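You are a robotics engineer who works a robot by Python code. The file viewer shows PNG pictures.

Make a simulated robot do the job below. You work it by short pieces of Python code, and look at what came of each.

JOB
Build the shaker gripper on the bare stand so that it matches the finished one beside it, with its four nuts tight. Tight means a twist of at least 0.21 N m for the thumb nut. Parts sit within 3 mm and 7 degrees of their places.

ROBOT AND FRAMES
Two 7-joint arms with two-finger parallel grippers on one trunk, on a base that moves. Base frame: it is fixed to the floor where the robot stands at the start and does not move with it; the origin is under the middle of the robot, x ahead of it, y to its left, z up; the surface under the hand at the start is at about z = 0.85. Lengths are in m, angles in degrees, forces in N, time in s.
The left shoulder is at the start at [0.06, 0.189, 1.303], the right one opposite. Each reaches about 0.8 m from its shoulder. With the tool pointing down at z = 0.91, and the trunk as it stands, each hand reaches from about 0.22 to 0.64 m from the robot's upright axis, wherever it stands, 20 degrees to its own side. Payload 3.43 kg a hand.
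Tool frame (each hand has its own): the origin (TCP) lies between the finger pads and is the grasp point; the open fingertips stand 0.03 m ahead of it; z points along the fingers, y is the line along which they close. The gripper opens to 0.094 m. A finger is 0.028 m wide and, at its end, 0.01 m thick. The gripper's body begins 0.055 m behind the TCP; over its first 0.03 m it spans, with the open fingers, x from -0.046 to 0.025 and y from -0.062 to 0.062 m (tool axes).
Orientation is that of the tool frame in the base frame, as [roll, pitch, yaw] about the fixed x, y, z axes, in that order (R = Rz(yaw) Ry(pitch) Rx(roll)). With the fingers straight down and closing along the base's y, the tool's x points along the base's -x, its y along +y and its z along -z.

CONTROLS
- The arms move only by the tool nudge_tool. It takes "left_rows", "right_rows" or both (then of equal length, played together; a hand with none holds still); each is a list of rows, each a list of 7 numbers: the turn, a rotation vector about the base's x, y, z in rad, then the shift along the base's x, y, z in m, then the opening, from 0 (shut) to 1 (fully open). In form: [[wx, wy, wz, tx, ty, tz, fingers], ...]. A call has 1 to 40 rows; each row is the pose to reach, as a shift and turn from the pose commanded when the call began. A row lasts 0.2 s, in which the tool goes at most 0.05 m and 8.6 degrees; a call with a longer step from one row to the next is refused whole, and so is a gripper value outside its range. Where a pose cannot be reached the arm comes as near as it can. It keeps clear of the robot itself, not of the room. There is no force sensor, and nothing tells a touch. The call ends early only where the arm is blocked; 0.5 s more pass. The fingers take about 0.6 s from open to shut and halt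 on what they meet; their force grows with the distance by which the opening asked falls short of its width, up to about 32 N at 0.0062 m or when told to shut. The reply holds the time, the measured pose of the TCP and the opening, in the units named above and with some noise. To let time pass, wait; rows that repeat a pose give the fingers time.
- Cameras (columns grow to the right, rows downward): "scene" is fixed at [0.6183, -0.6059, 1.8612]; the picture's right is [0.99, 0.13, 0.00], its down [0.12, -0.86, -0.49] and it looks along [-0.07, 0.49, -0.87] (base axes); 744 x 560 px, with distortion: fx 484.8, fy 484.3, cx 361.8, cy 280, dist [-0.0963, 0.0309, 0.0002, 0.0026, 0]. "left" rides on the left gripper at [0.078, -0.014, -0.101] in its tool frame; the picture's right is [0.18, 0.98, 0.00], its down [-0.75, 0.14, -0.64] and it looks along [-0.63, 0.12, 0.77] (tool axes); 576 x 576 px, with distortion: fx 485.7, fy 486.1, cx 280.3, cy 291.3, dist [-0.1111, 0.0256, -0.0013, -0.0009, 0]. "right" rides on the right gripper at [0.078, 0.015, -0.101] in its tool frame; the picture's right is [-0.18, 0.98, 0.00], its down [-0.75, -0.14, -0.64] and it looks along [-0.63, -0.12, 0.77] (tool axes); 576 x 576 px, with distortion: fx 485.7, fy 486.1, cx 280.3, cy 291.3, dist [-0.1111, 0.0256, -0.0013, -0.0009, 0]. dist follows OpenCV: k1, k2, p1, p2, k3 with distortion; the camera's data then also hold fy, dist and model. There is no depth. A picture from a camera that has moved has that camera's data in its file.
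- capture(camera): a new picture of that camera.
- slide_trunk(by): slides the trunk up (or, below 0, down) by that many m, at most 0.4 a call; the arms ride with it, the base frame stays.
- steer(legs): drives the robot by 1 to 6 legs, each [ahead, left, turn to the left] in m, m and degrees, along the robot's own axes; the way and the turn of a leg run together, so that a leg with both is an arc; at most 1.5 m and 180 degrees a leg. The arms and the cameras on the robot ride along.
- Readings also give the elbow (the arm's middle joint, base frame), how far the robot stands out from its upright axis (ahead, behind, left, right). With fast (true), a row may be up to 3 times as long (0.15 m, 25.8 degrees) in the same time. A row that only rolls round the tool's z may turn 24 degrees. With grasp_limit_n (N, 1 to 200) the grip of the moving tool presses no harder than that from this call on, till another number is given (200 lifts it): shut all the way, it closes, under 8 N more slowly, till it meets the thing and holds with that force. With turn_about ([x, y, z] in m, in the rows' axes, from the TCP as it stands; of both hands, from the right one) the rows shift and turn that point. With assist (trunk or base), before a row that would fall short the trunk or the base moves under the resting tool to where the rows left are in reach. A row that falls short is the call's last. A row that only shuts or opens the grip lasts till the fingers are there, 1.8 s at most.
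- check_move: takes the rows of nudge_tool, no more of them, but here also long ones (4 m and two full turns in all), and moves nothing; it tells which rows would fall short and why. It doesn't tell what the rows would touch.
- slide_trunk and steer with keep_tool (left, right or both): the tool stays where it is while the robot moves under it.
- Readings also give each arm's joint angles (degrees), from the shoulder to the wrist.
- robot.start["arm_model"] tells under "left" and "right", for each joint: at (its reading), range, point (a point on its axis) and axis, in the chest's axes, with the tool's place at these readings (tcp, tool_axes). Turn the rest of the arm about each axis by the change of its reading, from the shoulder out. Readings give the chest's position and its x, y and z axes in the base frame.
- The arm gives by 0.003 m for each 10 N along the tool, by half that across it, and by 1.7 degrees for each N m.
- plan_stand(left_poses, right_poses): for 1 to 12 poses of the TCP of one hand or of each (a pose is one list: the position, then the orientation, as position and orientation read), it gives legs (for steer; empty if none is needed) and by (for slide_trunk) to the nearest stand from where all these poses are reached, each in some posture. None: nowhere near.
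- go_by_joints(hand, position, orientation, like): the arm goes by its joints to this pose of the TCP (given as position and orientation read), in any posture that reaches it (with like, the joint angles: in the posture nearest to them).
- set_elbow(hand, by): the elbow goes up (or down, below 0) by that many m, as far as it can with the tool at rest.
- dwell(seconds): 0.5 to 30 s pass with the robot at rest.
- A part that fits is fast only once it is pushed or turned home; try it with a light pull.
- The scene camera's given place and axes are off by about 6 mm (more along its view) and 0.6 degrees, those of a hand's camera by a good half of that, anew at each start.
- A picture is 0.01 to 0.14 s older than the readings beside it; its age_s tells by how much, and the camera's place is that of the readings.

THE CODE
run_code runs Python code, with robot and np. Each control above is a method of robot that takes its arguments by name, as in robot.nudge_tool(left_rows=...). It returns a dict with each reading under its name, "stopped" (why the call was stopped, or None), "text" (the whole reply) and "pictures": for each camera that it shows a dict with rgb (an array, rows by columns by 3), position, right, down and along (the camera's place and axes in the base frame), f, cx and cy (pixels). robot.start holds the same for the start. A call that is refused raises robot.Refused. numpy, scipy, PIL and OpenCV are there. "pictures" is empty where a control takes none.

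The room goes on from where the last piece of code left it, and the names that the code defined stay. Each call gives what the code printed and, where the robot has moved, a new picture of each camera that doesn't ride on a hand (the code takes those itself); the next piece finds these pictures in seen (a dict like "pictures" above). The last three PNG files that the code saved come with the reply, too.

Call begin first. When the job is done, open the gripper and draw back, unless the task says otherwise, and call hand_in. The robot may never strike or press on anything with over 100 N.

Request:
begin()

```text
The code runs in /workdir/runs/start0.
time: 0.0
left_position: [0.4695, 0.2337, 1.1483]
left_orientation: [-180.0, -0.1, 180.0]
left_finger_gap: 0.0939
left_joint angles: [6.3, 30.7, 9.4, 99.8, 0.0, 40.1, -6.3]
left_elbow: [0.27, 0.2115, 1.5371]
right_position: [0.3363, -0.094, 1.2124]
right_orientation: [179.9, -0.1, -180.0]
right_finger_gap: 0.0942
right_joint angles: [-19.0, 3.7, 13.4, 122.6, 0.0, 40.2, 19.0]
right_elbow: [0.1452, -0.156, 1.6021]
trunk travel left (down, up): [-0.875, 0.115]
robot x, y, heading: [0.0002, -0.0023, -0.1]
stands out: [0.516, 0.23, 0.297, 0.272]
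chest position: [0.0015, 0.0007, 1.3024]
chest axes: [[1.0, 0.0, -0.0014], [0.0, 1.0, -0.0004], [0.0014, 0.0004, 1.0]]
at 0 s; pictures: scene
```

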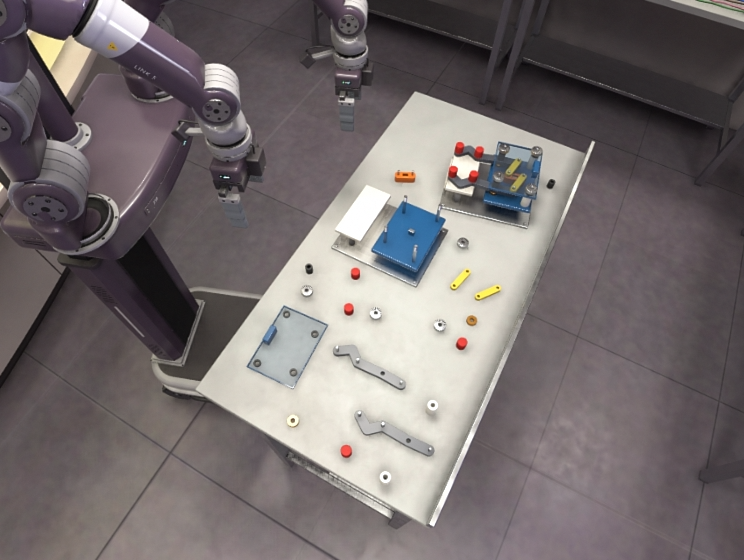

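```python
import numpy as np, cv2
from PIL import Image
s=robot.start
for k,v in s.items():
    if k not in('pictures','text'): print(k,v)
p=s['pictures']['scene']
print({k:v for k,v in p.items() if k!='rgb'})
im=Image.fromarray(p['rgb']).crop((180,80,620,540)).resize((1320,1380),Image.LANCZOS); im.save('s.png')
import os; print(os.getcwd())
```

```text
stopped None
time 0.0
left_position [0.4695, 0.2337, 1.1483]
left_orientation [-180.0, -0.1, 180.0]
left_finger_gap 0.0939
left_joint angles [6.3, 30.7, 9.4, 99.8, 0.0, 40.1, -6.3]
left_elbow [0.27, 0.2115, 1.5371]
right_position [0.3363, -0.094, 1.2124]
right_orientation [179.9, -0.1, -180.0]
right_finger_gap 0.0942
right_joint angles [-19.0, 3.7, 13.4, 122.6, 0.0, 40.2, 19.0]
right_elbow [0.1452, -0.156, 1.6021]
trunk travel left (down, up) [-0.875, 0.115]
robot x, y, heading [0.0002, -0.0023, -0.1]
stands out [0.516, 0.23, 0.297, 0.272]
chest position [0.0015, 0.0007, 1.3024]
chest axes [[1.0, 0.0, -0.0014], [0.0, 1.0, -0.0004], [0.0014, 0.0004, 1.0]]
arm_model {'left': {'at': [6.34, 30.73, 9.36, 99.77, 0.0, 40.11, -6.34], 'range': [[-129.0, 129.0], [-18.0, 155.0], [-26.0, 95.0], [2.0, 147.0], [-164.0, 164.0], [-115.0, 55.0], [-172.0, 172.0]], 'point': [[0.0583, 0.1884, -0.0994], [0.0582, 0.1884, 0.0006], [0.1386, 0.1973, 0.1371], [0.2664, 0.2114, 0.2364], [0.3483, 0.2205, 0.1927], [0.4663, 0.2337, 0.0523], [0.4665, 0.2337, -0.0177]], 'axis': [[-0.0014, -0.0004, 1.0], [-0.1104, 0.9939, 0.0002], [-0.1104, 0.9939, 0.0002], [-0.1104, 0.9939, 0.0002], [-0.6417, -0.0714, 0.7636], [-0.1104, 0.9939, 0.0002], [-0.0018, -0.0004, 1.0]], 'slides': [False, False, False, False, False, False, False], 'tcp': [0.4667, 0.2338, -0.1527], 'tool_axes': [[-1.0, 0.0, -0.0018], [0.0, 1.0, 0.0004], [0.0018, 0.0004, -1.0]]}, 'right': {'at': [-18.96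, 3.73, 13.43, 122.62, -0.01, 40.2, 18.96], 'range': [[-129.0, 129.0], [-18.0, 155.0], [-26.0, 95.0], [2.0, 147.0], [-164.0, 164.0], [-115.0, 55.0], [-172.0, 172.0]], 'point': [[0.0583, -0.1893, -0.0996], [0.0582, -0.1893, 0.0004], [0.0677, -0.186, 0.1589], [0.1431, -0.1601, 0.3004], [0.2211, -0.1333, 0.2569], [0.3336, -0.0947, 0.1166], [0.3338, -0.0946, 0.0466]], 'axis': [[0.0014, 0.0004, -1.0], [-0.3249, 0.9457, -0.0001], [-0.3249, 0.9457, -0.0001], [-0.3249, 0.9457, -0.0001], [0.6118, 0.2101, -0.7626], [-0.3251, 0.9457, -0.0003], [0.0018, 0.0003, -1.0]], 'slides': [False, False, False, False, False, False, False], 'tcp': [0.334, -0.0946, -0.0884], 'tool_axes': [[-1.0, -0.0001, -0.0018], [-0.0001, 1.0, 0.0003], [0.0018, 0.0003, -1.0]]}}
{'position': array([ 0.6183, -0.6059,  1.8612]), 'right': array([0.9909, 0.1346, 0.    ]), 'down': array([ 0.117 , -0.8616, -0.494 ]), 'along': array([-0.0665,  0.4895, -0.8695]), 'f': 484.8, 'cx': 361.8, 'cy': 280.0, 'fy': 484.3, 'dist': array([-0.0963,  0.0309,  0.0002,  0.0026,  0.    ]), 'model': 'radial', 'age_s': 0.133}
/workdir/runs/start0
at 0 s; pictures: s.png
```

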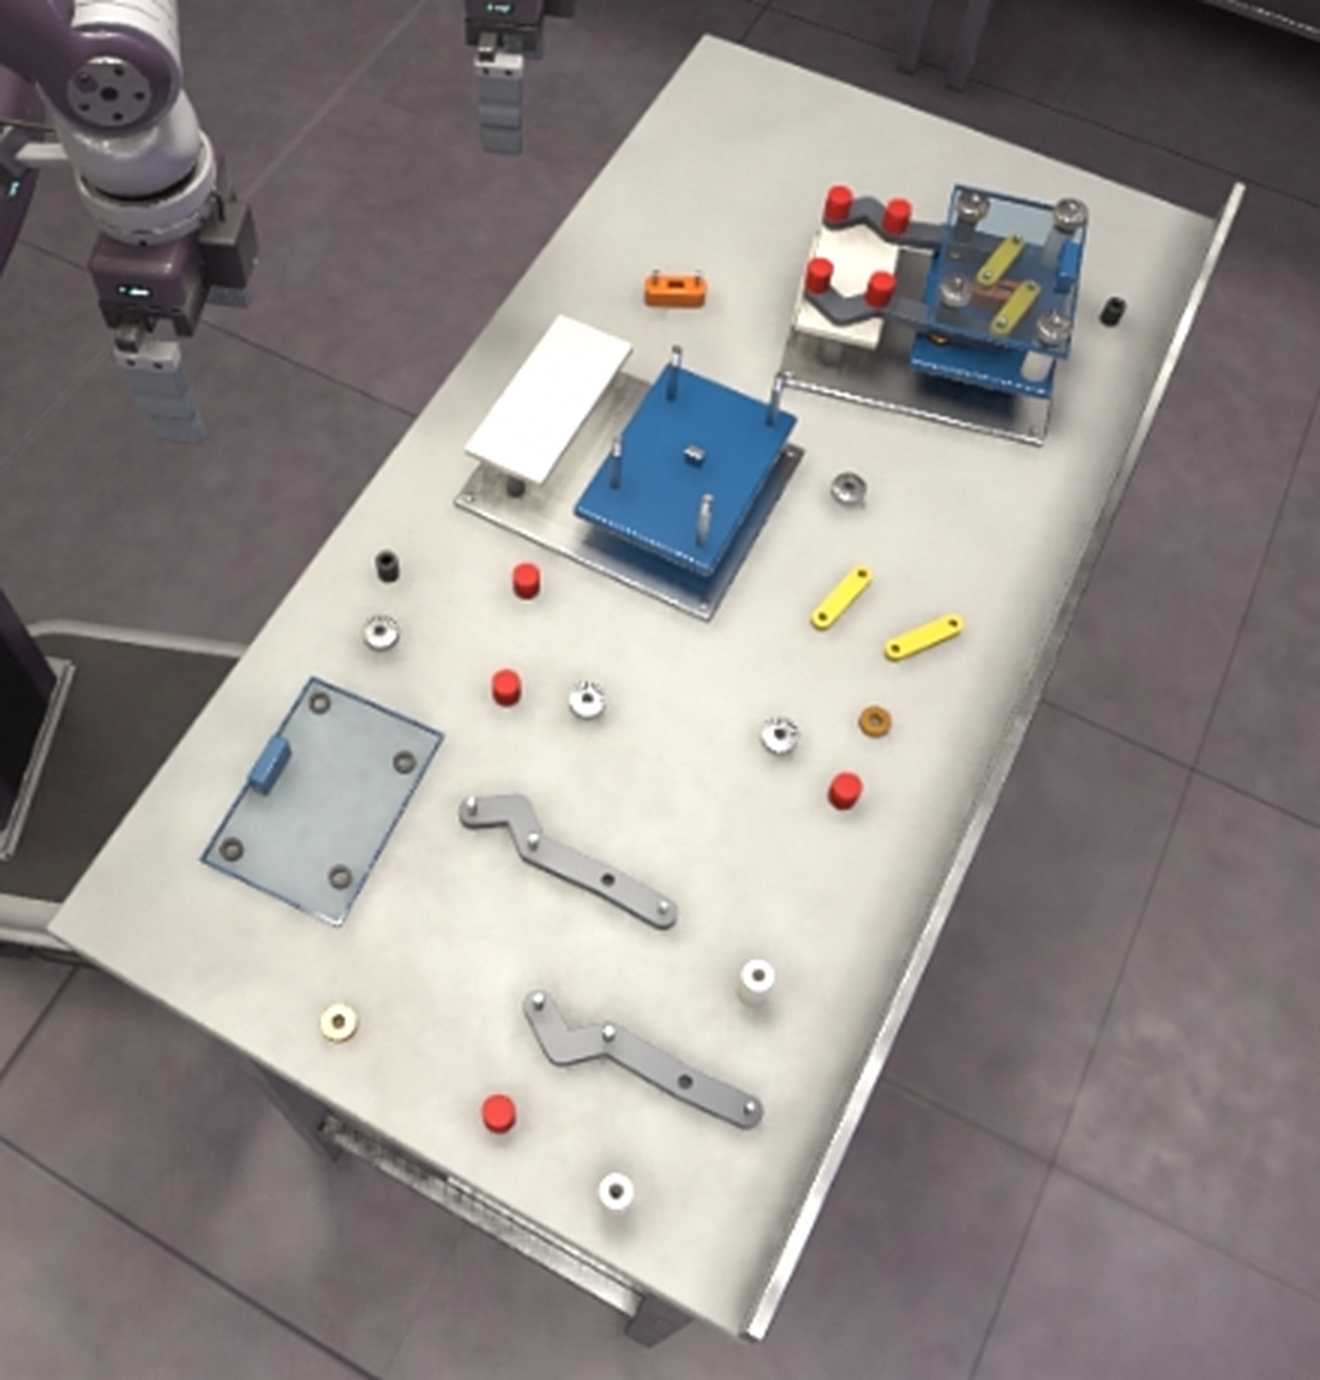

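```python
from scipy.spatial.transform import Rotation as Rot
def Kd(p):
    return np.array([[p['f'],0,p['cx']],[0,p.get('fy',p['f']),p['cy']],[0,0,1.]]), np.array(p['dist'],float)
def camR(p): return np.stack([p['right'],p['down'],p['along']],1).astype(float)
def ray(p,uv):
    K,d=Kd(p)
    n=cv2.undistortPointsIter(np.array(uv,float).reshape(-1,1,2),K,d,None,None,(3,50,1e-9)).reshape(-1,2)
    v=np.c_[n,np.ones(len(n))]@camR(p).T
    return v/np.linalg.norm(v,axis=1,keepdims=True)
def onz(p,uv,z):
    v=ray(p,uv); o=np.array(p['position'],float)
    r=o+v*((z-o[2])/v[:,2:3])
    return r[0] if np.ndim(uv)==1 else r
def proj(p,X):
    K,d=Kd(p); X=np.array(X,float)
    c=(X.reshape(-1,3)-np.array(p['position']))@camR(p)
    uv,_=cv2.projectPoints(c,np.zeros(3),np.zeros(3),K,d)
    uv=uv.reshape(-1,2)
    return uv[0] if X.ndim==1 else uv
S0=robot.start['pictures']['scene']
pts={'crank':(676,292),'blk1':(387,570),'blk2':(1113,313),'nut1':(381,635),'nut2':(587,702),'nut3':(780,738),'nut4':(848,490),'brass':(338,1023),'orw':(875,721),
'red1':(526,583),'red2':(506,690),'red3':(845,793),'red4':(498,1115),'wh1':(757,985),'wh2':(616,1197),'link1':(842,598),'link2':(924,637),'jaw1':(608,879),'jaw2':(685,1081),'tab':(270,765),
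'cover':(322,800),'shaft':(694,456),'fin':(1000,290),'T1':(708,35),'T2':(48,930),'T3':(750,1335),'T4':(1215,222),'b1':(455,502),'b2':(708,618),'b3':(803,450),'f1':(780,385),'f2':(1043,441)}
for k,(u,v) in pts.items():
    print(k,onz(S0,(180+u/3,80+v/3),0.85).round(3))
for h in('left','right'):
    r=robot.capture(camera=h); Image.fromarray(r['pictures'][h]['rgb']).save(h+'.png'); print({k:v for k,v in r['pictures'][h].items() if k!='rgb'})
print(r['text'])
```

```text
crank [0.615 0.301 0.85 ]
blk1 [ 0.41  -0.026  0.85 ]
blk2 [1.015 0.334 0.85 ]
nut1 [ 0.416 -0.086  0.85 ]
nut2 [ 0.585 -0.122  0.85 ]
nut3 [ 0.734 -0.132  0.85 ]
nut4 [0.778 0.103 0.85 ]
brass [ 0.444 -0.39   0.85 ]
orw [ 0.806 -0.108  0.85 ]
red1 [ 0.523 -0.023  0.85 ]
red2 [ 0.522 -0.12   0.85 ]
red3 [ 0.785 -0.171  0.85 ]
red4 [ 0.563 -0.436  0.85 ]
wh1 [ 0.729 -0.324  0.85 ]
wh2 [ 0.647 -0.478  0.85 ]
link1 [ 0.776 -0.003  0.85 ]
link2 [ 0.843 -0.03   0.85 ]
jaw1 [ 0.617 -0.261  0.85 ]
jaw2 [ 0.685 -0.397  0.85 ]
tab [ 0.354 -0.207  0.85 ]
cover [ 0.399 -0.229  0.85 ]
shaft [0.647 0.12  0.85 ]
fin [0.912 0.346 0.85 ]
T1 [0.617 0.661 0.85 ]
T2 [ 0.223 -0.356  0.85 ]
T3 [ 0.741 -0.55   0.85 ]
T4 [1.123 0.466 0.85 ]
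b1 [0.454 0.046 0.85 ]
b2 [ 0.671 -0.036  0.85 ]
b3 [0.739 0.139 0.85 ]
f1 [0.715 0.206 0.85 ]
f2 [0.944 0.178 0.85 ]
{'position': array([0.3939, 0.2216, 1.2479]), 'right': array([-0.1846,  0.9828,  0.    ]), 'down': array([0.7531, 0.1415, 0.6426]), 'along': array([ 0.6315,  0.1186, -0.7662]), 'f': 485.7, 'cx': 280.3, 'cy': 291.3, 'fy': 486.1, 'dist': array([-0.1111,  0.0256, -0.0013, -0.0009,  0.    ]), 'model': 'radial', 'age_s': 0.132}
{'position': array([ 0.2591, -0.0806,  1.3127]), 'right': array([ 1.839e-01,  9.829e-01, -8.000e-04]), 'down': array([ 0.7539, -0.1405,  0.6418]), 'along': array([ 0.6308, -0.1185, -0.7668]), 'f': 485.7, 'cx': 280.3, 'cy': 291.3, 'fy': 486.1, 'dist': array([-0.1111,  0.0256, -0.0013, -0.0009,  0.    ]), 'model': 'radial', 'age_s': 0.108}
taken
at 0 s; pictures: left.png, right.png
```

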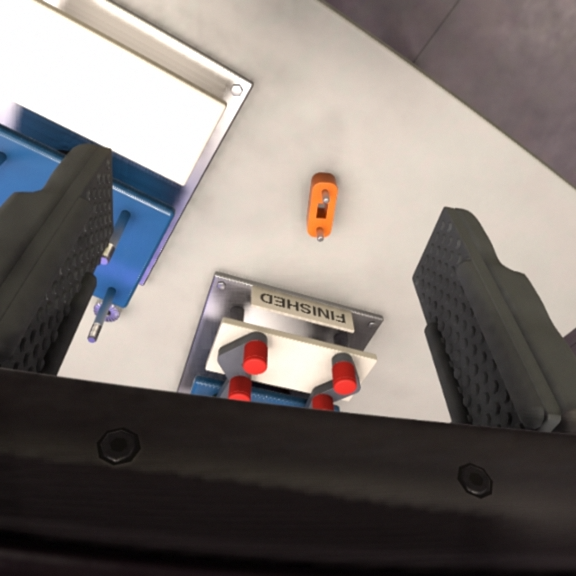

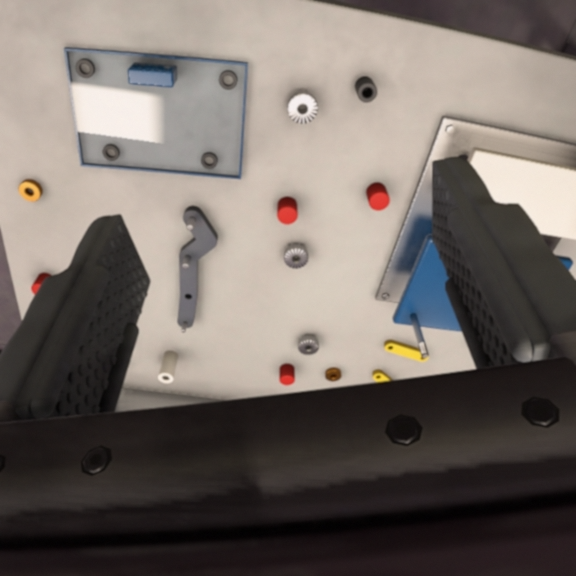

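```python
import pickle
D0=np.diag([-1.,1,-1])
def Rz(a): return Rot.from_euler('z',a,degrees=True).as_matrix()
def Ry(a): return Rot.from_euler('y',a,degrees=True).as_matrix()
def Rx(a): return Rot.from_euler('x',a,degrees=True).as_matrix()
def down(yaw=0,pitch=0,roll=0):  # pitch>0: fingers lean forward (away from camera side)
    return Rz(yaw)@Ry(-pitch)@Rx(roll)@D0
def eul(R): return Rot.from_matrix(R).as_euler('xyz',degrees=True)
def mat(e): return Rot.from_euler('xyz',e,degrees=True).as_matrix()
ST=dict(robot.start); GR={'left':1.0,'right':1.0}
def upd(r):
    for k,v in r.items():
        if k not in('pictures',): ST[k]=v
    return r
def pose(h): return np.array(ST[h+'_position'],float), mat(ST[h+'_orientation'])
def show(h=None):
    for hh in ([h] if h else ['left','right']):
        print(hh,ST[hh+'_position'],ST[hh+'_orientation'],'gap',ST[hh+'_finger_gap'],'q',ST[hh+'_joint angles'])
    print('t',ST['time'],'base',ST['robot x, y, heading'],'chest',ST['chest position'],'stopped',ST['stopped'])
def rows_rel(dp,w,g,step=0.04,astep=7.5,hold=0):
    dp=np.array(dp,float); w=np.array(w,float)
    n=max(1,int(np.ceil(max(np.linalg.norm(dp)/step,np.degrees(np.linalg.norm(w))/astep))))
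    rows=[list(w*i/n)+list(dp*i/n)+[g] for i in range(1,n+1)]
    return rows+[rows[-1]]*hold
def nud(h,rows,**kw):
    r=upd(robot.nudge_tool(**{h+'_rows':[[float(x) for x in q] for q in rows]},**kw)); GR[h]=rows[-1][6]
    if r['stopped']: print('STOPPED',r['stopped'])
    return r
def delta(h,P,R):
    p,R0=pose(h)
    return (np.zeros(3) if P is None else np.array(P)-p), (np.zeros(3) if R is None else Rot.from_matrix(R@R0.T).as_rotvec())
def chk(h,P,R):
    dp,w=delta(h,P,R)
    return robot.check_move(**{h+'_rows':[[float(x) for x in q] for q in rows_rel(dp,w,GR[h],step=0.05,astep=8.5)]})
def mv(h,P=None,R=None,g=None,step=0.04,astep=7.5,**kw):
    dp,w=delta(h,P,R)
    return nud(h,rows_rel(dp,w,GR[h] if g is None else g,step,astep),**kw)
PICS={}
def cap(h,name=None,save=True):
    r=robot.capture(camera=h); p=r['pictures'][h]
    p['cam']=h
    if h!='scene': p['tp'],p['tR']=pose(h)
    p['base']=ST['robot x, y, heading']
    if name:
        PICS[name]=p
        if save: Image.fromarray(p['rgb']).save(name+'.png')
    return p
def crop(p,box,s,name,grid=0):
    if isinstance(p,str): p=PICS[p]
    im=Image.fromarray(p['rgb']).crop(box); im=im.resize((int(im.width*s),int(im.height*s)),Image.BICUBIC)
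    if name: im.save(name+'.png')
    return im
print(robot.capture(camera='left').keys())
r=chk('left',[0.68,0.28,1.10],down(0,10)); print(r['text'])
```

```text
dict_keys(['stopped', 'text', 'taken', 'pictures'])
left hand would fall short: row 5 (row 5: joint 6 at its end (1 is at the shoulder); short by 0.031 m and 1.0 degrees; no clear posture reaches the last pose from here; it does with the base 0.1 m ahead and 0.0 to the left; it does with the tool turned by [10.0, -11.0, 2.0] degrees about the base axes; with assist the robot looks for a place from which the rows are in reach)
at 0 s; pictures: scene
```

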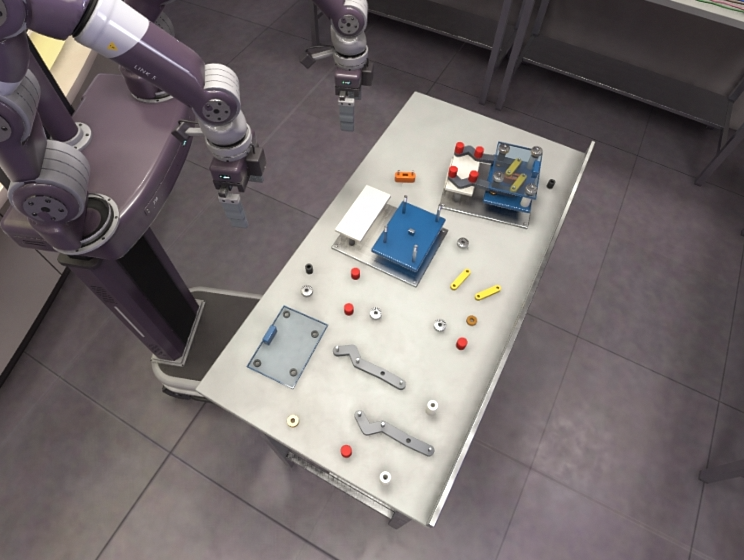

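```python
from scipy.optimize import least_squares
AM=robot.start['arm_model']
def fk(h,q):
    m=AM[h]; R=np.eye(3); t=np.zeros(3)
    for i in range(7):
        a=np.array(m['axis'][i]); a/=np.linalg.norm(a); p=np.array(m['point'][i])
        Ri=Rot.from_rotvec(a*np.radians(q[i]-m['at'][i])).as_matrix(); ti=p-Ri@p
        t=R@ti+t; R=R@Ri
    return R@np.array(m['tcp'])+t, R@np.array(m['tool_axes']).T
def ik(h,P,R,q0=None):
    m=AM[h]; lo,hi=np.array(m['range']).T
    q0=np.clip(np.array(m['at'] if q0 is None else q0,float),lo+.5,hi-.5)
    def f(q):
        p,r=fk(h,q); return np.r_[(p-P)*1000,Rot.from_matrix(r@R.T).as_rotvec()*200,(q-q0)*1e-3]
    s=least_squares(f,q0,bounds=(lo,hi),max_nfev=60); return s.x,np.linalg.norm(s.fun[:6])
for dz in(-0.55,-0.5,-0.45,-0.4,-0.3,-0.2,-0.1):
    ok=[]
    for x in np.arange(0.2,0.8,0.02):
        q,e=ik('left',np.array([x,0.189,dz]),down(0))
        if e<0.5: ok.append(round(x,2))
    print(dz,ok[0] if ok else None,ok[-1] if ok else None)
for z in(0.1,0.2,0.3):
    print(z,[onz(S0,uv,z).round(2) for uv in[(152,357),(160,385),(195,398),(195,288),(258,296),(182,360),(203,305)]])
crop(S0,(120,240,460,560),3,'s')
```

```text
-0.55 0.2 0.54
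-0.5 0.2 0.56
-0.45 0.2 0.58
-0.4 0.2 0.6
-0.3 0.2 0.62
-0.2 0.2 0.58
-0.1 0.22 0.52
0.1 [array([-0.28, -0.07,  0.1 ]), array([-0.21, -0.17,  0.1 ]), array([-0.07, -0.2 ,  0.1 ]), array([-0.2 ,  0.25,  0.1 ]), array([0.07, 0.25, 0.1 ]), array([-0.16, -0.06,  0.1 ]), array([-0.15,  0.18,  0.1 ])]
0.2 [array([-0.23, -0.1 ,  0.2 ]), array([-0.17, -0.2 ,  0.2 ]), array([-0.03, -0.22,  0.2 ]), array([-0.16,  0.2 ,  0.2 ]), array([0.1, 0.2, 0.2]), array([-0.12, -0.09,  0.2 ]), array([-0.1 ,  0.14,  0.2 ])]
0.3 [array([-0.18, -0.13,  0.3 ]), array([-0.12, -0.22,  0.3 ]), array([ 0.01, -0.25,  0.3 ]), array([-0.11,  0.16,  0.3 ]), array([0.13, 0.16, 0.3 ]), array([-0.07, -0.12,  0.3 ]), array([-0.06,  0.09,  0.3 ])]
at 0 s; pictures: s.png
```

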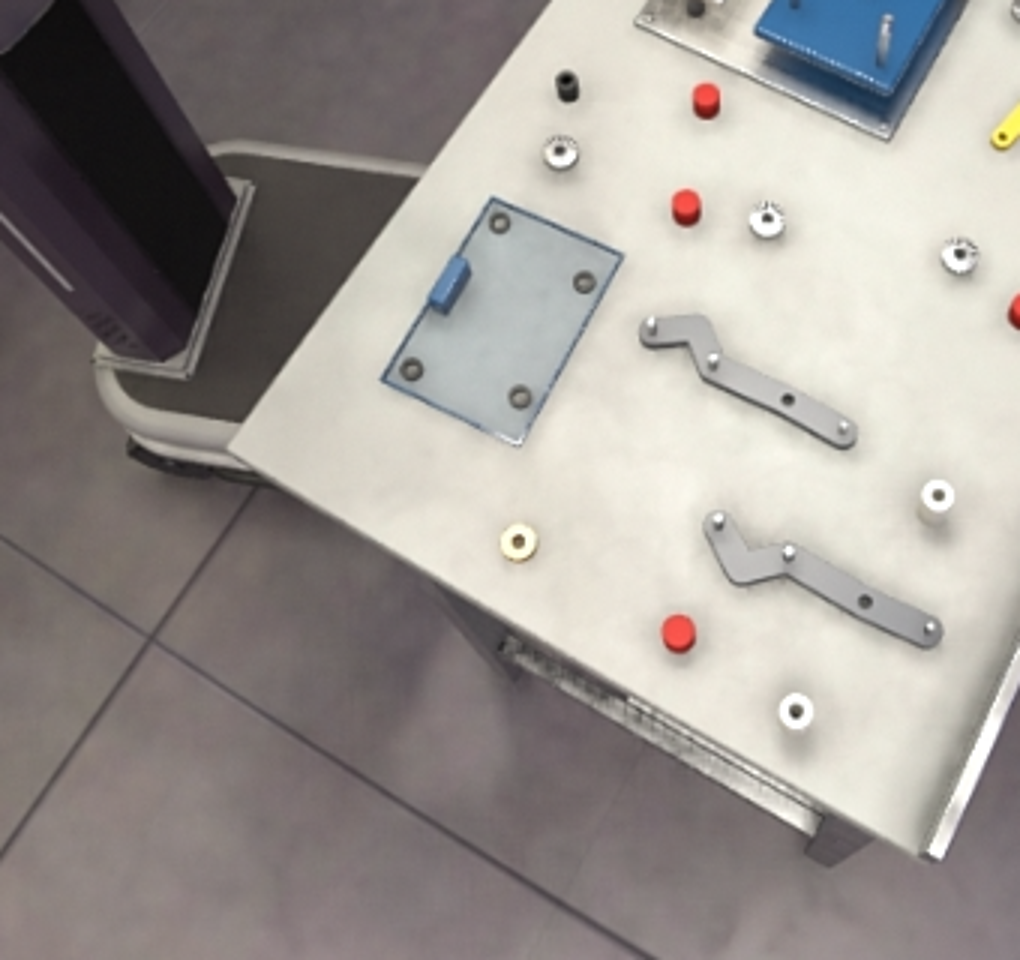

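```python
print(chk('left',[0.30,0.33,1.08],down(-21,-5))['text'])
mv('left',[0.30,0.33,1.08],down(-21,-5)); show('left')
p=cap('left','u1')
print([onz(S0,uv,0).round(2) for uv in[(291.7,468.3),(396,528)]])
```

```text
every row is in reach
left [0.3012, 0.3317, 1.0814] [-180.0, -5.2, 158.9] gap 0.0939 q [27.8, 21.1, 22.9, 122.4, -13.2, 17.4, -36.1]
t 2.3 base [0.0002, -0.0023, -0.1] chest [0.001, 0.0012, 1.3024] stopped None
[array([ 0.33, -0.38,  0.  ]), array([ 0.73, -0.53,  0.  ])]
at 2 s; pictures: scene, u1.png
```

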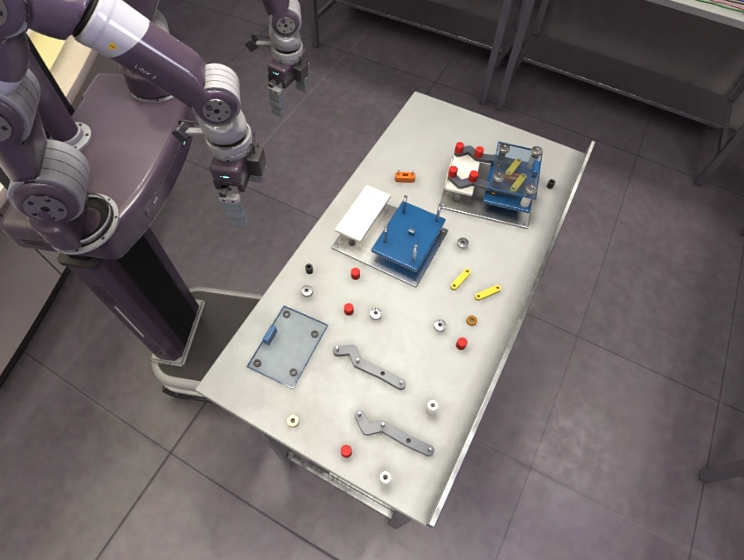

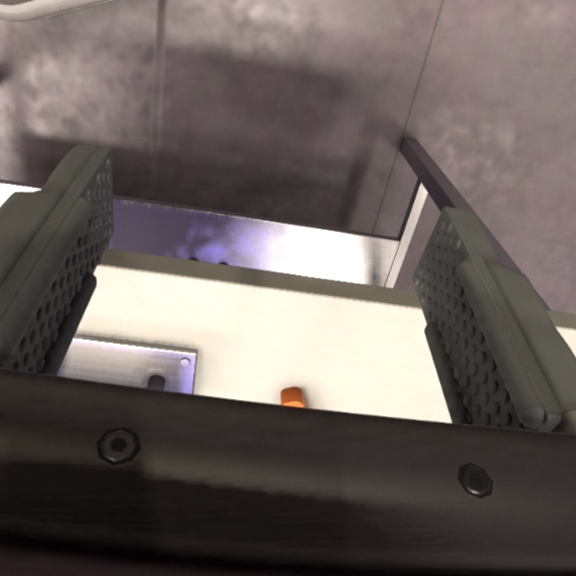

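```python
T=Rz(-21.0)
def tu(P): return np.array(P)@T
p=PICS['u1']
foot=onz(p,(404,145),0); print('foot',foot,tu(foot))
for z in(0.1,0.15,0.2,0.25,0.3,0.4):
    print(z,tu(onz(p,(420,183),z)).round(3),tu(onz(p,(399,240),z)).round(3),tu(onz(p,(115,198),z)).round(3), 'base',tu(onz(p,(30,20),z)).round(3))
print('edge',tu(onz(p,(100,265),0.85)),tu(onz(p,(420,306),0.85)))
print([tu(onz(S0,uv,0)).round(2) for uv in[(291.7,468.3),(396,528)]])
for k,(u,v) in pts.items():
    print(k,tu(onz(S0,(180+u/3,80+v/3),0.85)).round(3)[:2],end='; ')
crop('u1',(250,100,500,350),3,'s')
```

```text
foot [0.66945086 0.59781969 0.        ] [0.41074681 0.79802249 0.        ]
0.1 [0.466 0.833 0.1  ] [0.625 0.831 0.1  ] [0.634 0.113 0.1  ] base [ 0.262 -0.067  0.1  ]
0.15 [0.449 0.813 0.15 ] [0.601 0.812 0.15 ] [0.609 0.127 0.15 ] base [ 0.255 -0.045  0.15 ]
0.2 [0.432 0.793 0.2  ] [0.576 0.792 0.2  ] [0.584 0.14  0.2  ] base [ 0.247 -0.023  0.2  ]
0.25 [0.414 0.774 0.25 ] [0.552 0.772 0.25 ] [0.56  0.153 0.25 ] base [ 0.239 -0.002  0.25 ]
0.3 [0.397 0.754 0.3  ] [0.527 0.753 0.3  ] [0.535 0.167 0.3  ] base [0.231 0.02  0.3  ]
0.4 [0.363 0.714 0.4  ] [0.478 0.713 0.4  ] [0.485 0.193 0.4  ] base [0.216 0.063 0.4  ]
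edge [0.32386996 0.30048785 0.85      ] [0.31834097 0.57638045 0.85      ]
[array([ 0.44, -0.24,  0.  ]), array([ 0.87, -0.23,  0.  ])]
crank [0.467 0.501]; blk1 [0.392 0.122]; blk2 [0.828 0.675]; nut1 [0.42  0.069]; nut2 [0.59  0.096]; nut3 [0.733 0.139]; nut4 [0.689 0.375]; brass [ 0.554 -0.205]; orw [0.791 0.187]; red1 [0.497 0.166]; red2 [0.53  0.075]; red3 [0.794 0.122]; red4 [ 0.682 -0.205]; wh1 [ 0.797 -0.041]; wh2 [ 0.775 -0.214]; link1 [0.726 0.276]; link2 [0.797 0.274]; jaw1 [ 0.669 -0.022]; jaw2 [ 0.782 -0.125]; tab [ 0.405 -0.066]; cover [ 0.455 -0.071]; shaft [0.561 0.344]; fin [0.727 0.65 ]; T1 [0.339 0.838]; T2 [ 0.335 -0.252]; T3 [ 0.889 -0.248]; T4 [0.882 0.838]; b1 [0.407 0.206]; b2 [0.639 0.207]; b3 [0.64  0.394]; f1 [0.594 0.449]; f2 [0.818 0.504];
at 2 s; pictures: s.png
```

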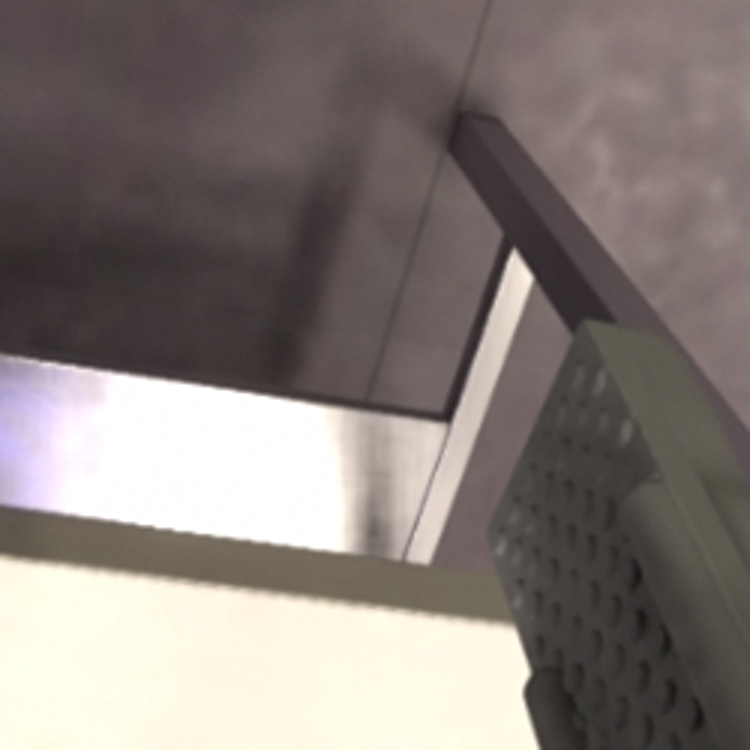

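```python
mv('left',[0.33,0.25,1.15],down(0,0))
r=upd(robot.steer(legs=[[0,0,-21],[0.03,0.42,0],[0.15,0,0]])); print(r['text'])
print(tu([*ST['robot x, y, heading'][:2],0]))
```

```text
time: 8.8
left_position: [0.7193, 0.4468, 1.1479]
left_orientation: [-179.8, 0.2, 158.9]
left_finger_gap: 0.0939
left_joint angles: [13.1, 9.1, 18.1, 127.8, 0.4, 24.8, -13.5]
left_elbow: [0.5688, 0.4633, 1.5873]
right_position: [0.6029, 0.1216, 1.2122]
right_orientation: [179.9, -0.2, 159.0]
right_finger_gap: 0.0942
right_joint angles: [-18.9, 3.9, 13.4, 122.4, 0.0, 40.3, 18.9]
right_elbow: [0.3996, 0.1259, 1.6039]
trunk travel left (down, up): [-0.875, 0.115]
robot x, y, heading: [0.3194, 0.328, -20.9]
stands out: [0.391, 0.263, 0.313, 0.272]
chest position: [0.3221, 0.3301, 1.3025]
chest axes: [[0.9334, -0.3588, -0.0023], [0.3588, 0.9334, -0.0003], [0.0023, -0.0006, 1.0]]
[0.1806409 0.4206771 0.       ]
at 9 s; pictures: scene
```

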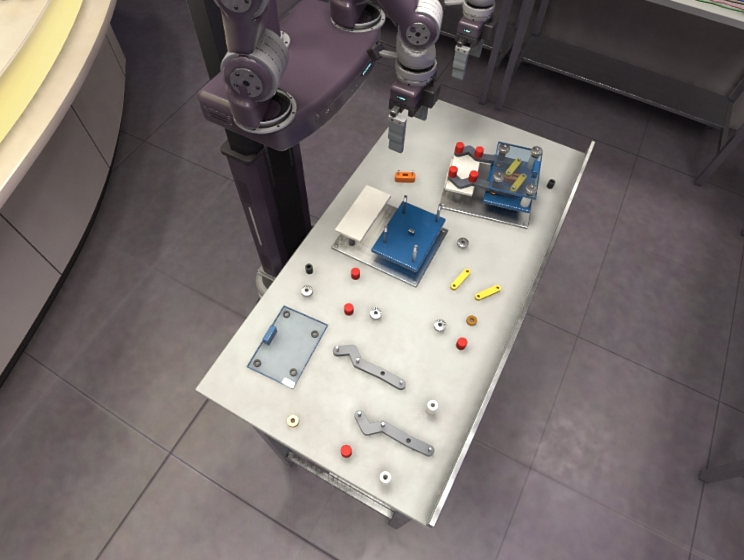

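```python
CAMT={}
for h,nm in(('left','u1'),):
    p=PICS[nm]; CAMT[h]=(p['tR'].T@(p['position']-p['tp']),p['tR'].T@camR(p)); print(CAMT[h])
p=cap('right'); CAMT['right']=(p['tR'].T@(p['position']-p['tp']),p['tR'].T@camR(p)); print(CAMT['right'])
def lookpose(h,X,d,R,up=9):
    c,Rc=CAMT[h]; v=Rc@np.array([0,-np.sin(np.radians(up)),np.cos(np.radians(up))])
    return np.array(X)-R@(c+v*d)
def look(h,X,d,yaw,pitch=0,roll=0,name=None,up=9,zmin=1.0,**kw):
    R=down(yaw,pitch,roll); P=lookpose(h,X,d,R,up)
    assert P[2]>=zmin,P
    t=chk(h,P,R)['text']
    if 'every row' not in t: print(P.round(3),t); return None
    mv(h,P,R,**kw); upd(robot.dwell(seconds=0.5)); return cap(h,name)
F=np.array([0.875,0.29,0.92])
look('left',F,0.27,-12,0,name='f1'); show('left')
look('left',F,0.27,-12,-20,name='f2'); show('left')
```

```text
(array([ 0.07893069, -0.01437752, -0.10066059]), array([[ 0.18591008, -0.75264831, -0.63165354],
       [ 0.98258993,  0.14320913,  0.11861402],
       [ 0.00115426, -0.6427598 ,  0.76610459]]))
(array([ 0.07704627,  0.01497147, -0.09990569]), array([[-0.18397897, -0.75427274, -0.63014308],
       [ 0.98291191, -0.13940631, -0.12016986],
       [ 0.00277331, -0.6415811 ,  0.7670965 ]]))
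left [0.8118, 0.2923, 1.0515] [179.8, 0.0, 167.9] gap 0.0939 q [-6.7, 40.9, 16.2, 94.8, -0.3, 28.0, 16.0]
t 11.1 base [0.3193, 0.328, -20.9] chest [0.3229, 0.33, 1.3033] stopped None
[0.863 0.281 1.063] left hand would fall short: row 3 (row 3: joint 6 at its end (1 is at the shoulder); short by 0.018 m and 7.0 degrees; no clear posture reaches the last pose from here; it does with the base 0.1 m ahead and 0.0 to the left; it does with the tool turned by [-3.0, -15.0, 0.0] degrees about the base axes; with assist the robot looks for a place from which the rows are in reach)
left [0.8118, 0.2923, 1.0515] [179.8, 0.0, 167.9] gap 0.0939 q [-6.7, 40.9, 16.2, 94.8, -0.3, 28.0, 16.0]
t 11.1 base [0.3193, 0.328, -20.9] chest [0.3229, 0.33, 1.3033] stopped None
at 11 s; pictures: scene, f1.png
```

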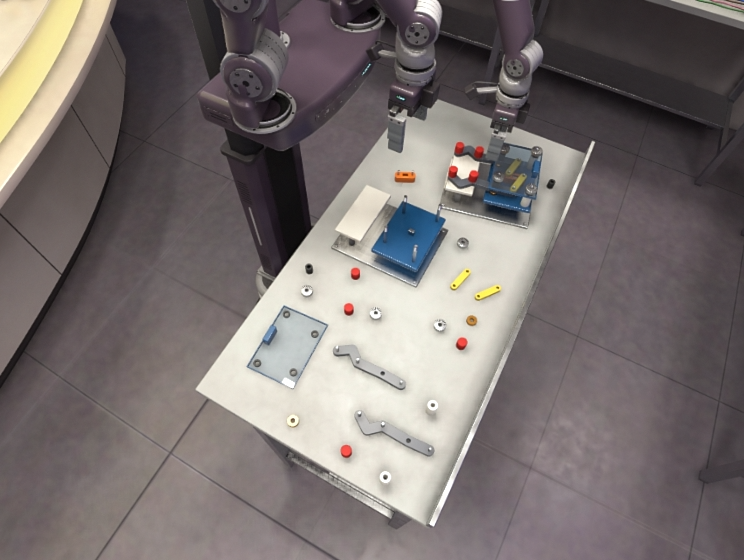

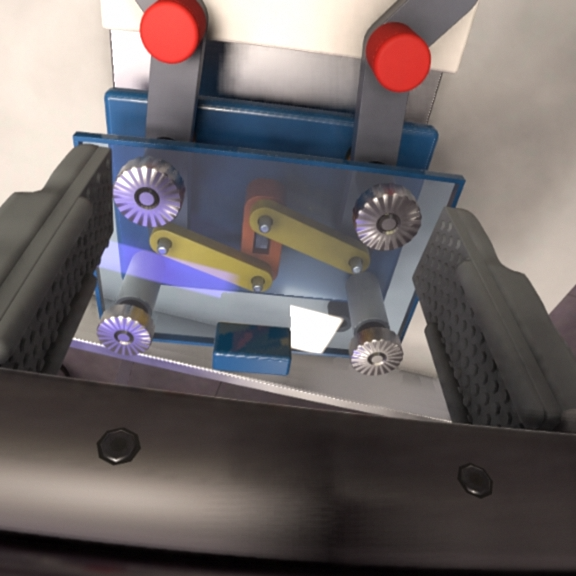

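```python
F=np.array([0.83,0.28,0.93])
look('left',F,0.36,-12,0,name='f2'); show('left')
F=np.array([0.85,0.27,0.93])
look('left',F,0.30,60,15,name='f3'); show('left')
look('left',F,0.30,-80,15,name='f4'); show('left')
```

```text
left [0.7268, 0.2821, 1.1386] [-179.9, 0.2, 168.0] gap 0.0939 q [-14.7, 20.3, 16.6, 112.2, 0.0, 30.8, 23.7]
t 13.0 base [0.3193, 0.328, -20.9] chest [0.3211, 0.3294, 1.3035] stopped None
left [0.8064, 0.1646, 1.062] [179.9, 14.6, -119.9] gap 0.0939 q [-26.4, 52.9, 11.7, 72.4, -18.6, 49.0, 120.5]
t 15.9 base [0.3193, 0.328, -20.9] chest [0.3208, 0.3291, 1.3019] stopped None
left [0.8166, 0.3761, 1.0636] [-179.6, 15.3, 100.4] gap 0.0939 q [12.5, 17.1, 50.0, 83.7, 32.3, 28.2, -99.7]
t 21.5 base [0.3193, 0.328, -20.9] chest [0.3226, 0.3304, 1.3005] stopped None
at 21 s; pictures: scene, f2.png, f3.png, f4.png
```

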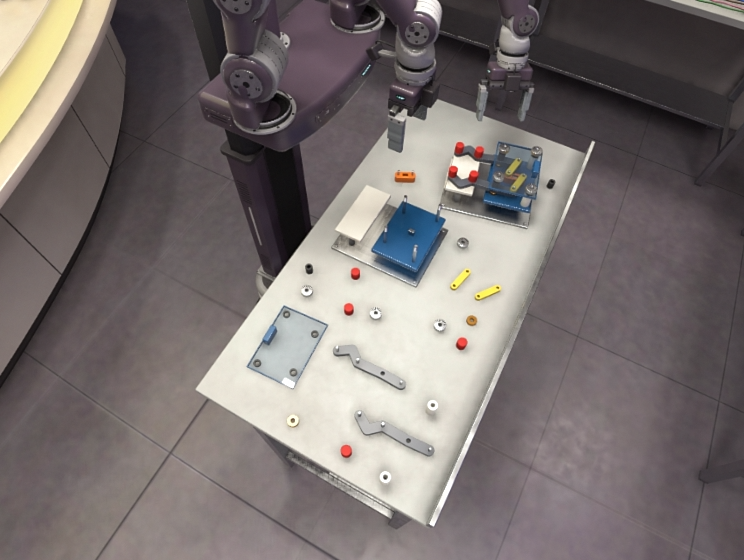

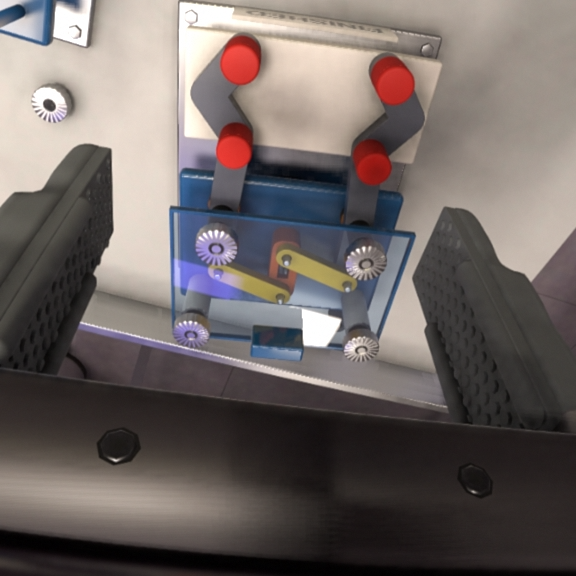

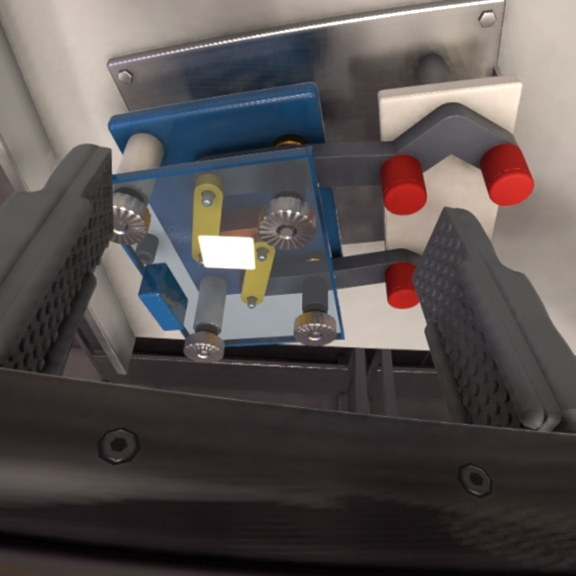

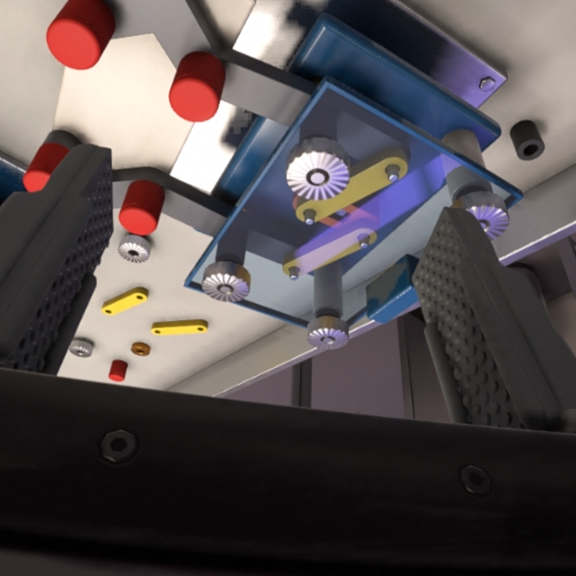

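```python
def tri(obs,verbose=False):
    A=np.zeros((3,3)); b=np.zeros(3)
    for n,uv in obs:
        p=PICS[n] if isinstance(n,str) else n
        v=ray(p,uv)[0]; M=np.eye(3)-np.outer(v,v); A+=M; b+=M@np.array(p['position'])
    X=np.linalg.solve(A,b)
    if verbose: print(X.round(4),[ (proj(PICS[n] if isinstance(n,str) else n,X)-uv).round(1).tolist() for n,uv in obs])
    return X
tri([('f1',(147,198)),('f2',(215,248)),('f3',(286,231)),('f4',(229,288))],1)
tri([('f1',(388,222)),('f2',(365,263)),('f3',(317,332)),('f4',(317,177))],1)
tri([('f1',(124,338)),('f2',(191,334)),('f3',(124,224)),('f4',(329,338))],1)
tri([('f1',(169,33)),('f2',(233,150)),('f3',(403,198)),('f4',(139,222))],1)
tri([('f1',(163,247)),('f2',(218,274)),('f3',(207,200)),('f4',(294,275))],1)
tri([('f1',(265,226)),('f2',(287,261)),('f3',(262,256)),('f4',(309,220))],1)
tri([('f2',(191,17)),('f3',(487,19))],1)
```

```text
[0.8325 0.2375 0.973 ] [[0.3, 1.1], [1.4, -0.1], [2.2, -2.6], [0.9, 1.9]]
[0.8463 0.3384 0.9726] [[-3.3, -1.0], [1.6, -1.3], [1.0, 0.6], [3.2, 1.9]]
[0.9117 0.2095 0.9734] [[0.8, -3.3], [0.3, -0.4], [-1.5, 0.6], [0.6, 1.9]]
[0.7731 0.2525 0.9531] [[-0.4, 2.5], [0.7, 0.5], [5.4, -1.6], [2.8, 0.7]]
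[0.8769 0.2309 0.9443] [[-0.1, 0.3], [-0.1, 0.2], [3.0, -1.5], [2.0, 1.2]]
[0.8652 0.2844 0.9448] [[-1.2, 0.0], [0.2, -0.0], [2.7, -0.9], [2.8, 1.3]]
[0.7121 0.2198 0.86  ] [[0.4, 0.7], [0.8, -0.6]]
at 21 s; pictures: none, as the robot has not moved
```

```python
F=np.array([0.865,0.33,0.925])
for yaw,pit,d in[(-85,42,0.30),(-70,40,0.3)]:
    R=down(yaw,pit); P=lookpose('left',F,d,R,12); print(P,chk('left',P,R)['text'])
F2=np.array([0.85,0.235,0.925])
for yaw,pit,d in[(60,42,0.30),(45,42,0.3)]:
    R=down(yaw,pit); P=lookpose('right',F2,d,R,12); print(P,chk('right',P,R)['text'])
```

```text
[0.84011647 0.48251095 1.00725452] every row is in reach
[0.80250554 0.46808821 1.0125824 ] every row is in reach
[0.76208433 0.10591844 1.00708065] every row is in reach
[0.73167121 0.13307104 1.00708065] every row is in reach
at 21 s; pictures: scene
```

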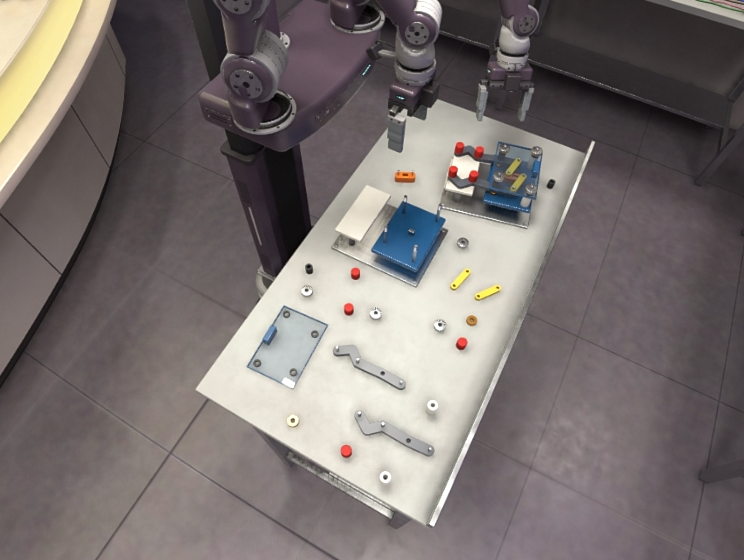

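```python
look('left',F,0.30,-85,42,name='f5',up=12); show('left')
crop('f5',(80,60,500,360),3,'s')
```

```text
left [0.8409, 0.4843, 1.0077] [179.7, 41.9, 94.6] gap 0.0939 q [40.3, 35.9, 57.9, 58.4, 52.9, 54.2, -146.6]
t 23.3 base [0.3193, 0.328, -20.9] chest [0.3217, 0.3319, 1.2998] stopped None
at 23 s; pictures: scene, f5.png, s.png
```

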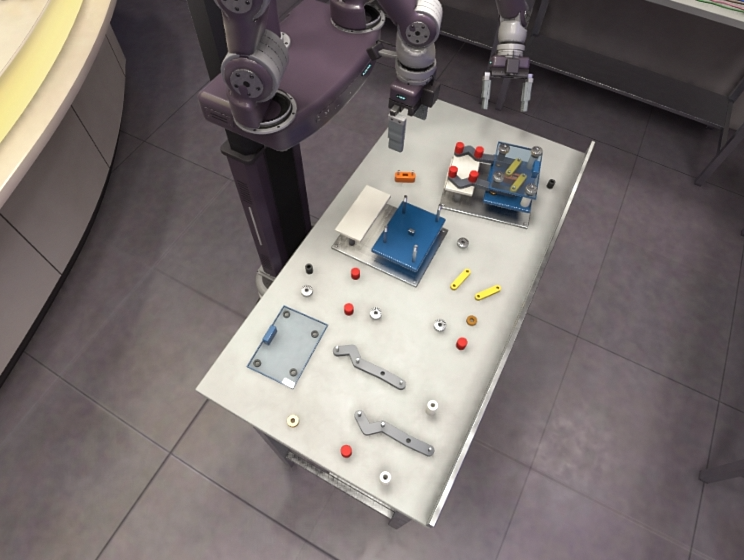

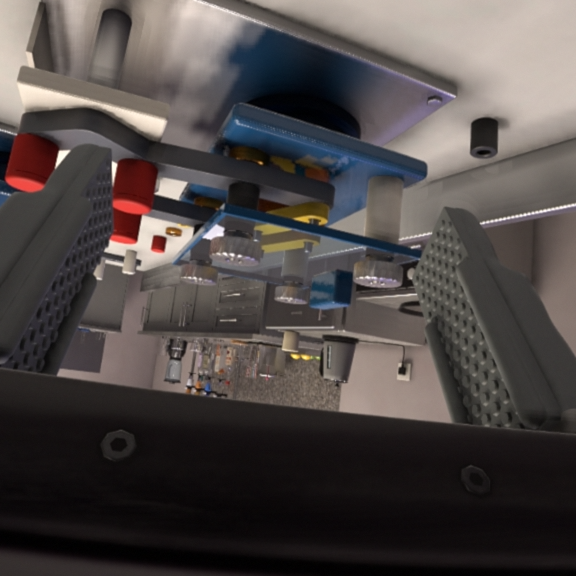

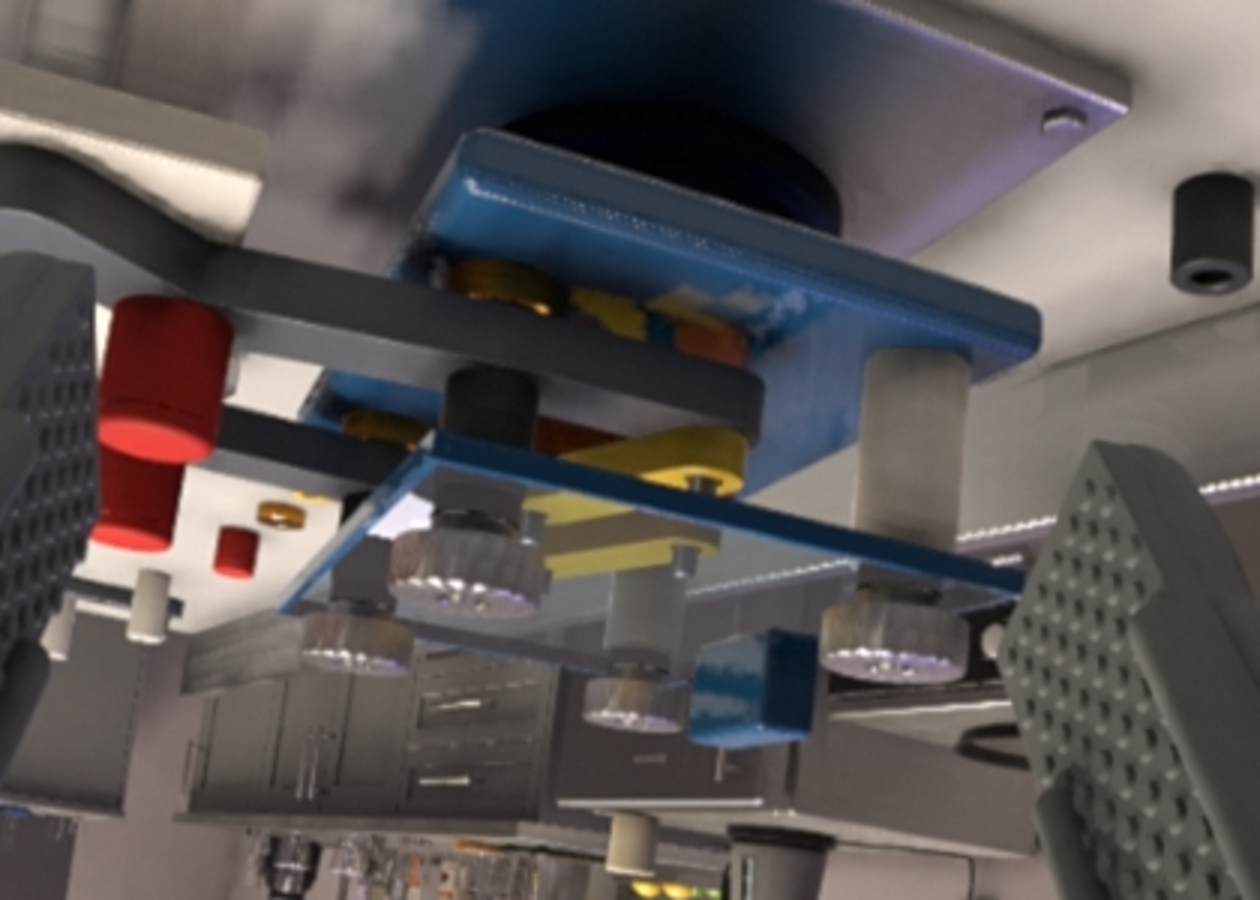

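```python
mv('left',[0.75,0.42,1.12],down(-21,0))
mv('right',[0.50,-0.02,1.2],down(-21,0))
B=np.array([0.62,0.10,0.92])
look('left',B,0.30,-60,0,name='b1'); show('left')
A=[];C=[];Q=[];E=[]
for i in range(8):
    upd(robot.dwell(seconds=0.5)); A.append(np.r_[ST['left_position'],ST['left_orientation']]); Q.append(np.r_[ST['left_joint angles'],ST['chest position'],ST['robot x, y, heading']])
    p=cap('left'); C.append(np.r_[p['position'],p['along'],p['right']])
np.set_printoptions(precision=4,suppress=True,linewidth=170)
print(np.array(A)); print(np.array(C)); print(np.array(Q))
```

```text
left [0.5708, 0.1583, 1.077] [-179.9, 0.1, 120.3] gap 0.0939 q [-47.6, 26.2, 24.6, 107.1, 0.2, 21.9, 8.8]
t 30.7 base [0.3193, 0.328, -20.9] chest [0.321, 0.3285, 1.3031] stopped None
[[   0.5708    0.1584    1.077  -179.8       0.1     120.3   ]
 [   0.5709    0.1585    1.077  -179.8       0.1     120.3   ]
 [   0.5709    0.1585    1.077  -179.8       0.1     120.3   ]
 [   0.5709    0.1585    1.077  -179.8       0.1     120.3   ]
 [   0.5709    0.1585    1.077  -179.8       0.1     120.3   ]
 [   0.5709    0.1585    1.077  -179.8       0.1     120.3   ]
 [   0.5709    0.1585    1.077  -179.8       0.1     120.3   ]
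 [   0.5709    0.1585    1.077  -179.8       0.1     120.3   ]]
[[ 0.5206  0.2179  1.1769  0.4215 -0.4859 -0.7657  0.7552  0.6555 -0.0002]
 [ 0.5206  0.2179  1.1769  0.4215 -0.4859 -0.7657  0.7552  0.6555 -0.0002]
 [ 0.5206  0.2179  1.1769  0.4214 -0.4859 -0.7657  0.7552  0.6555 -0.0003]
 [ 0.5206  0.2179  1.1769  0.4214 -0.4859 -0.7657  0.7552  0.6555 -0.0002]
 [ 0.5206  0.2179  1.1769  0.4215 -0.4859 -0.7657  0.7552  0.6555 -0.0003]
 [ 0.5206  0.2179  1.1769  0.4215 -0.4859 -0.7656  0.7552  0.6555 -0.0003]
 [ 0.5206  0.2179  1.1769  0.4215 -0.4859 -0.7657  0.7552  0.6555 -0.0003]
 [ 0.5206  0.2179  1.1769  0.4215 -0.4859 -0.7657  0.7552  0.6555 -0.0002]]
[[-47.6     26.2     24.6    107.1      0.2     21.9      8.8      0.3211   0.3286   1.3031   0.3193   0.328  -20.9   ]
 [-47.6     26.2     24.6    107.1      0.2     21.9      8.8      0.3211   0.3286   1.3031   0.3193   0.328  -20.9   ]
 [-47.6     26.2     24.6    107.1      0.2     21.9      8.8      0.3211   0.3287   1.3031   0.3193   0.328  -20.9   ]
 [-47.6     26.2     24.6    107.1      0.2     21.9      8.8      0.3211   0.3286   1.3031   0.3193   0.328  -20.9   ]
 [-47.6     26.2     24.6    107.1      0.2     21.9      8.8      0.3211   0.3286   1.3031   0.3193   0.328  -20.9   ]
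 [-47.6     26.2     24.6    107.1      0.2     21.9      8.8      0.3211   0.3286   1.3031   0.3193   0.328  -20.9   ]
 [-47.6     26.2     24.6    107.1      0.2     21.9      8.8      0.3211   0.3286   1.3031   0.3193   0.328  -20.9   ]
 [-47.6     26.2     24.6    107.1      0.2     21.9      8.8      0.3211   0.3286   1.3031   0.3193   0.328  -20.9   ]]
at 35 s; pictures: scene, b1.png
```

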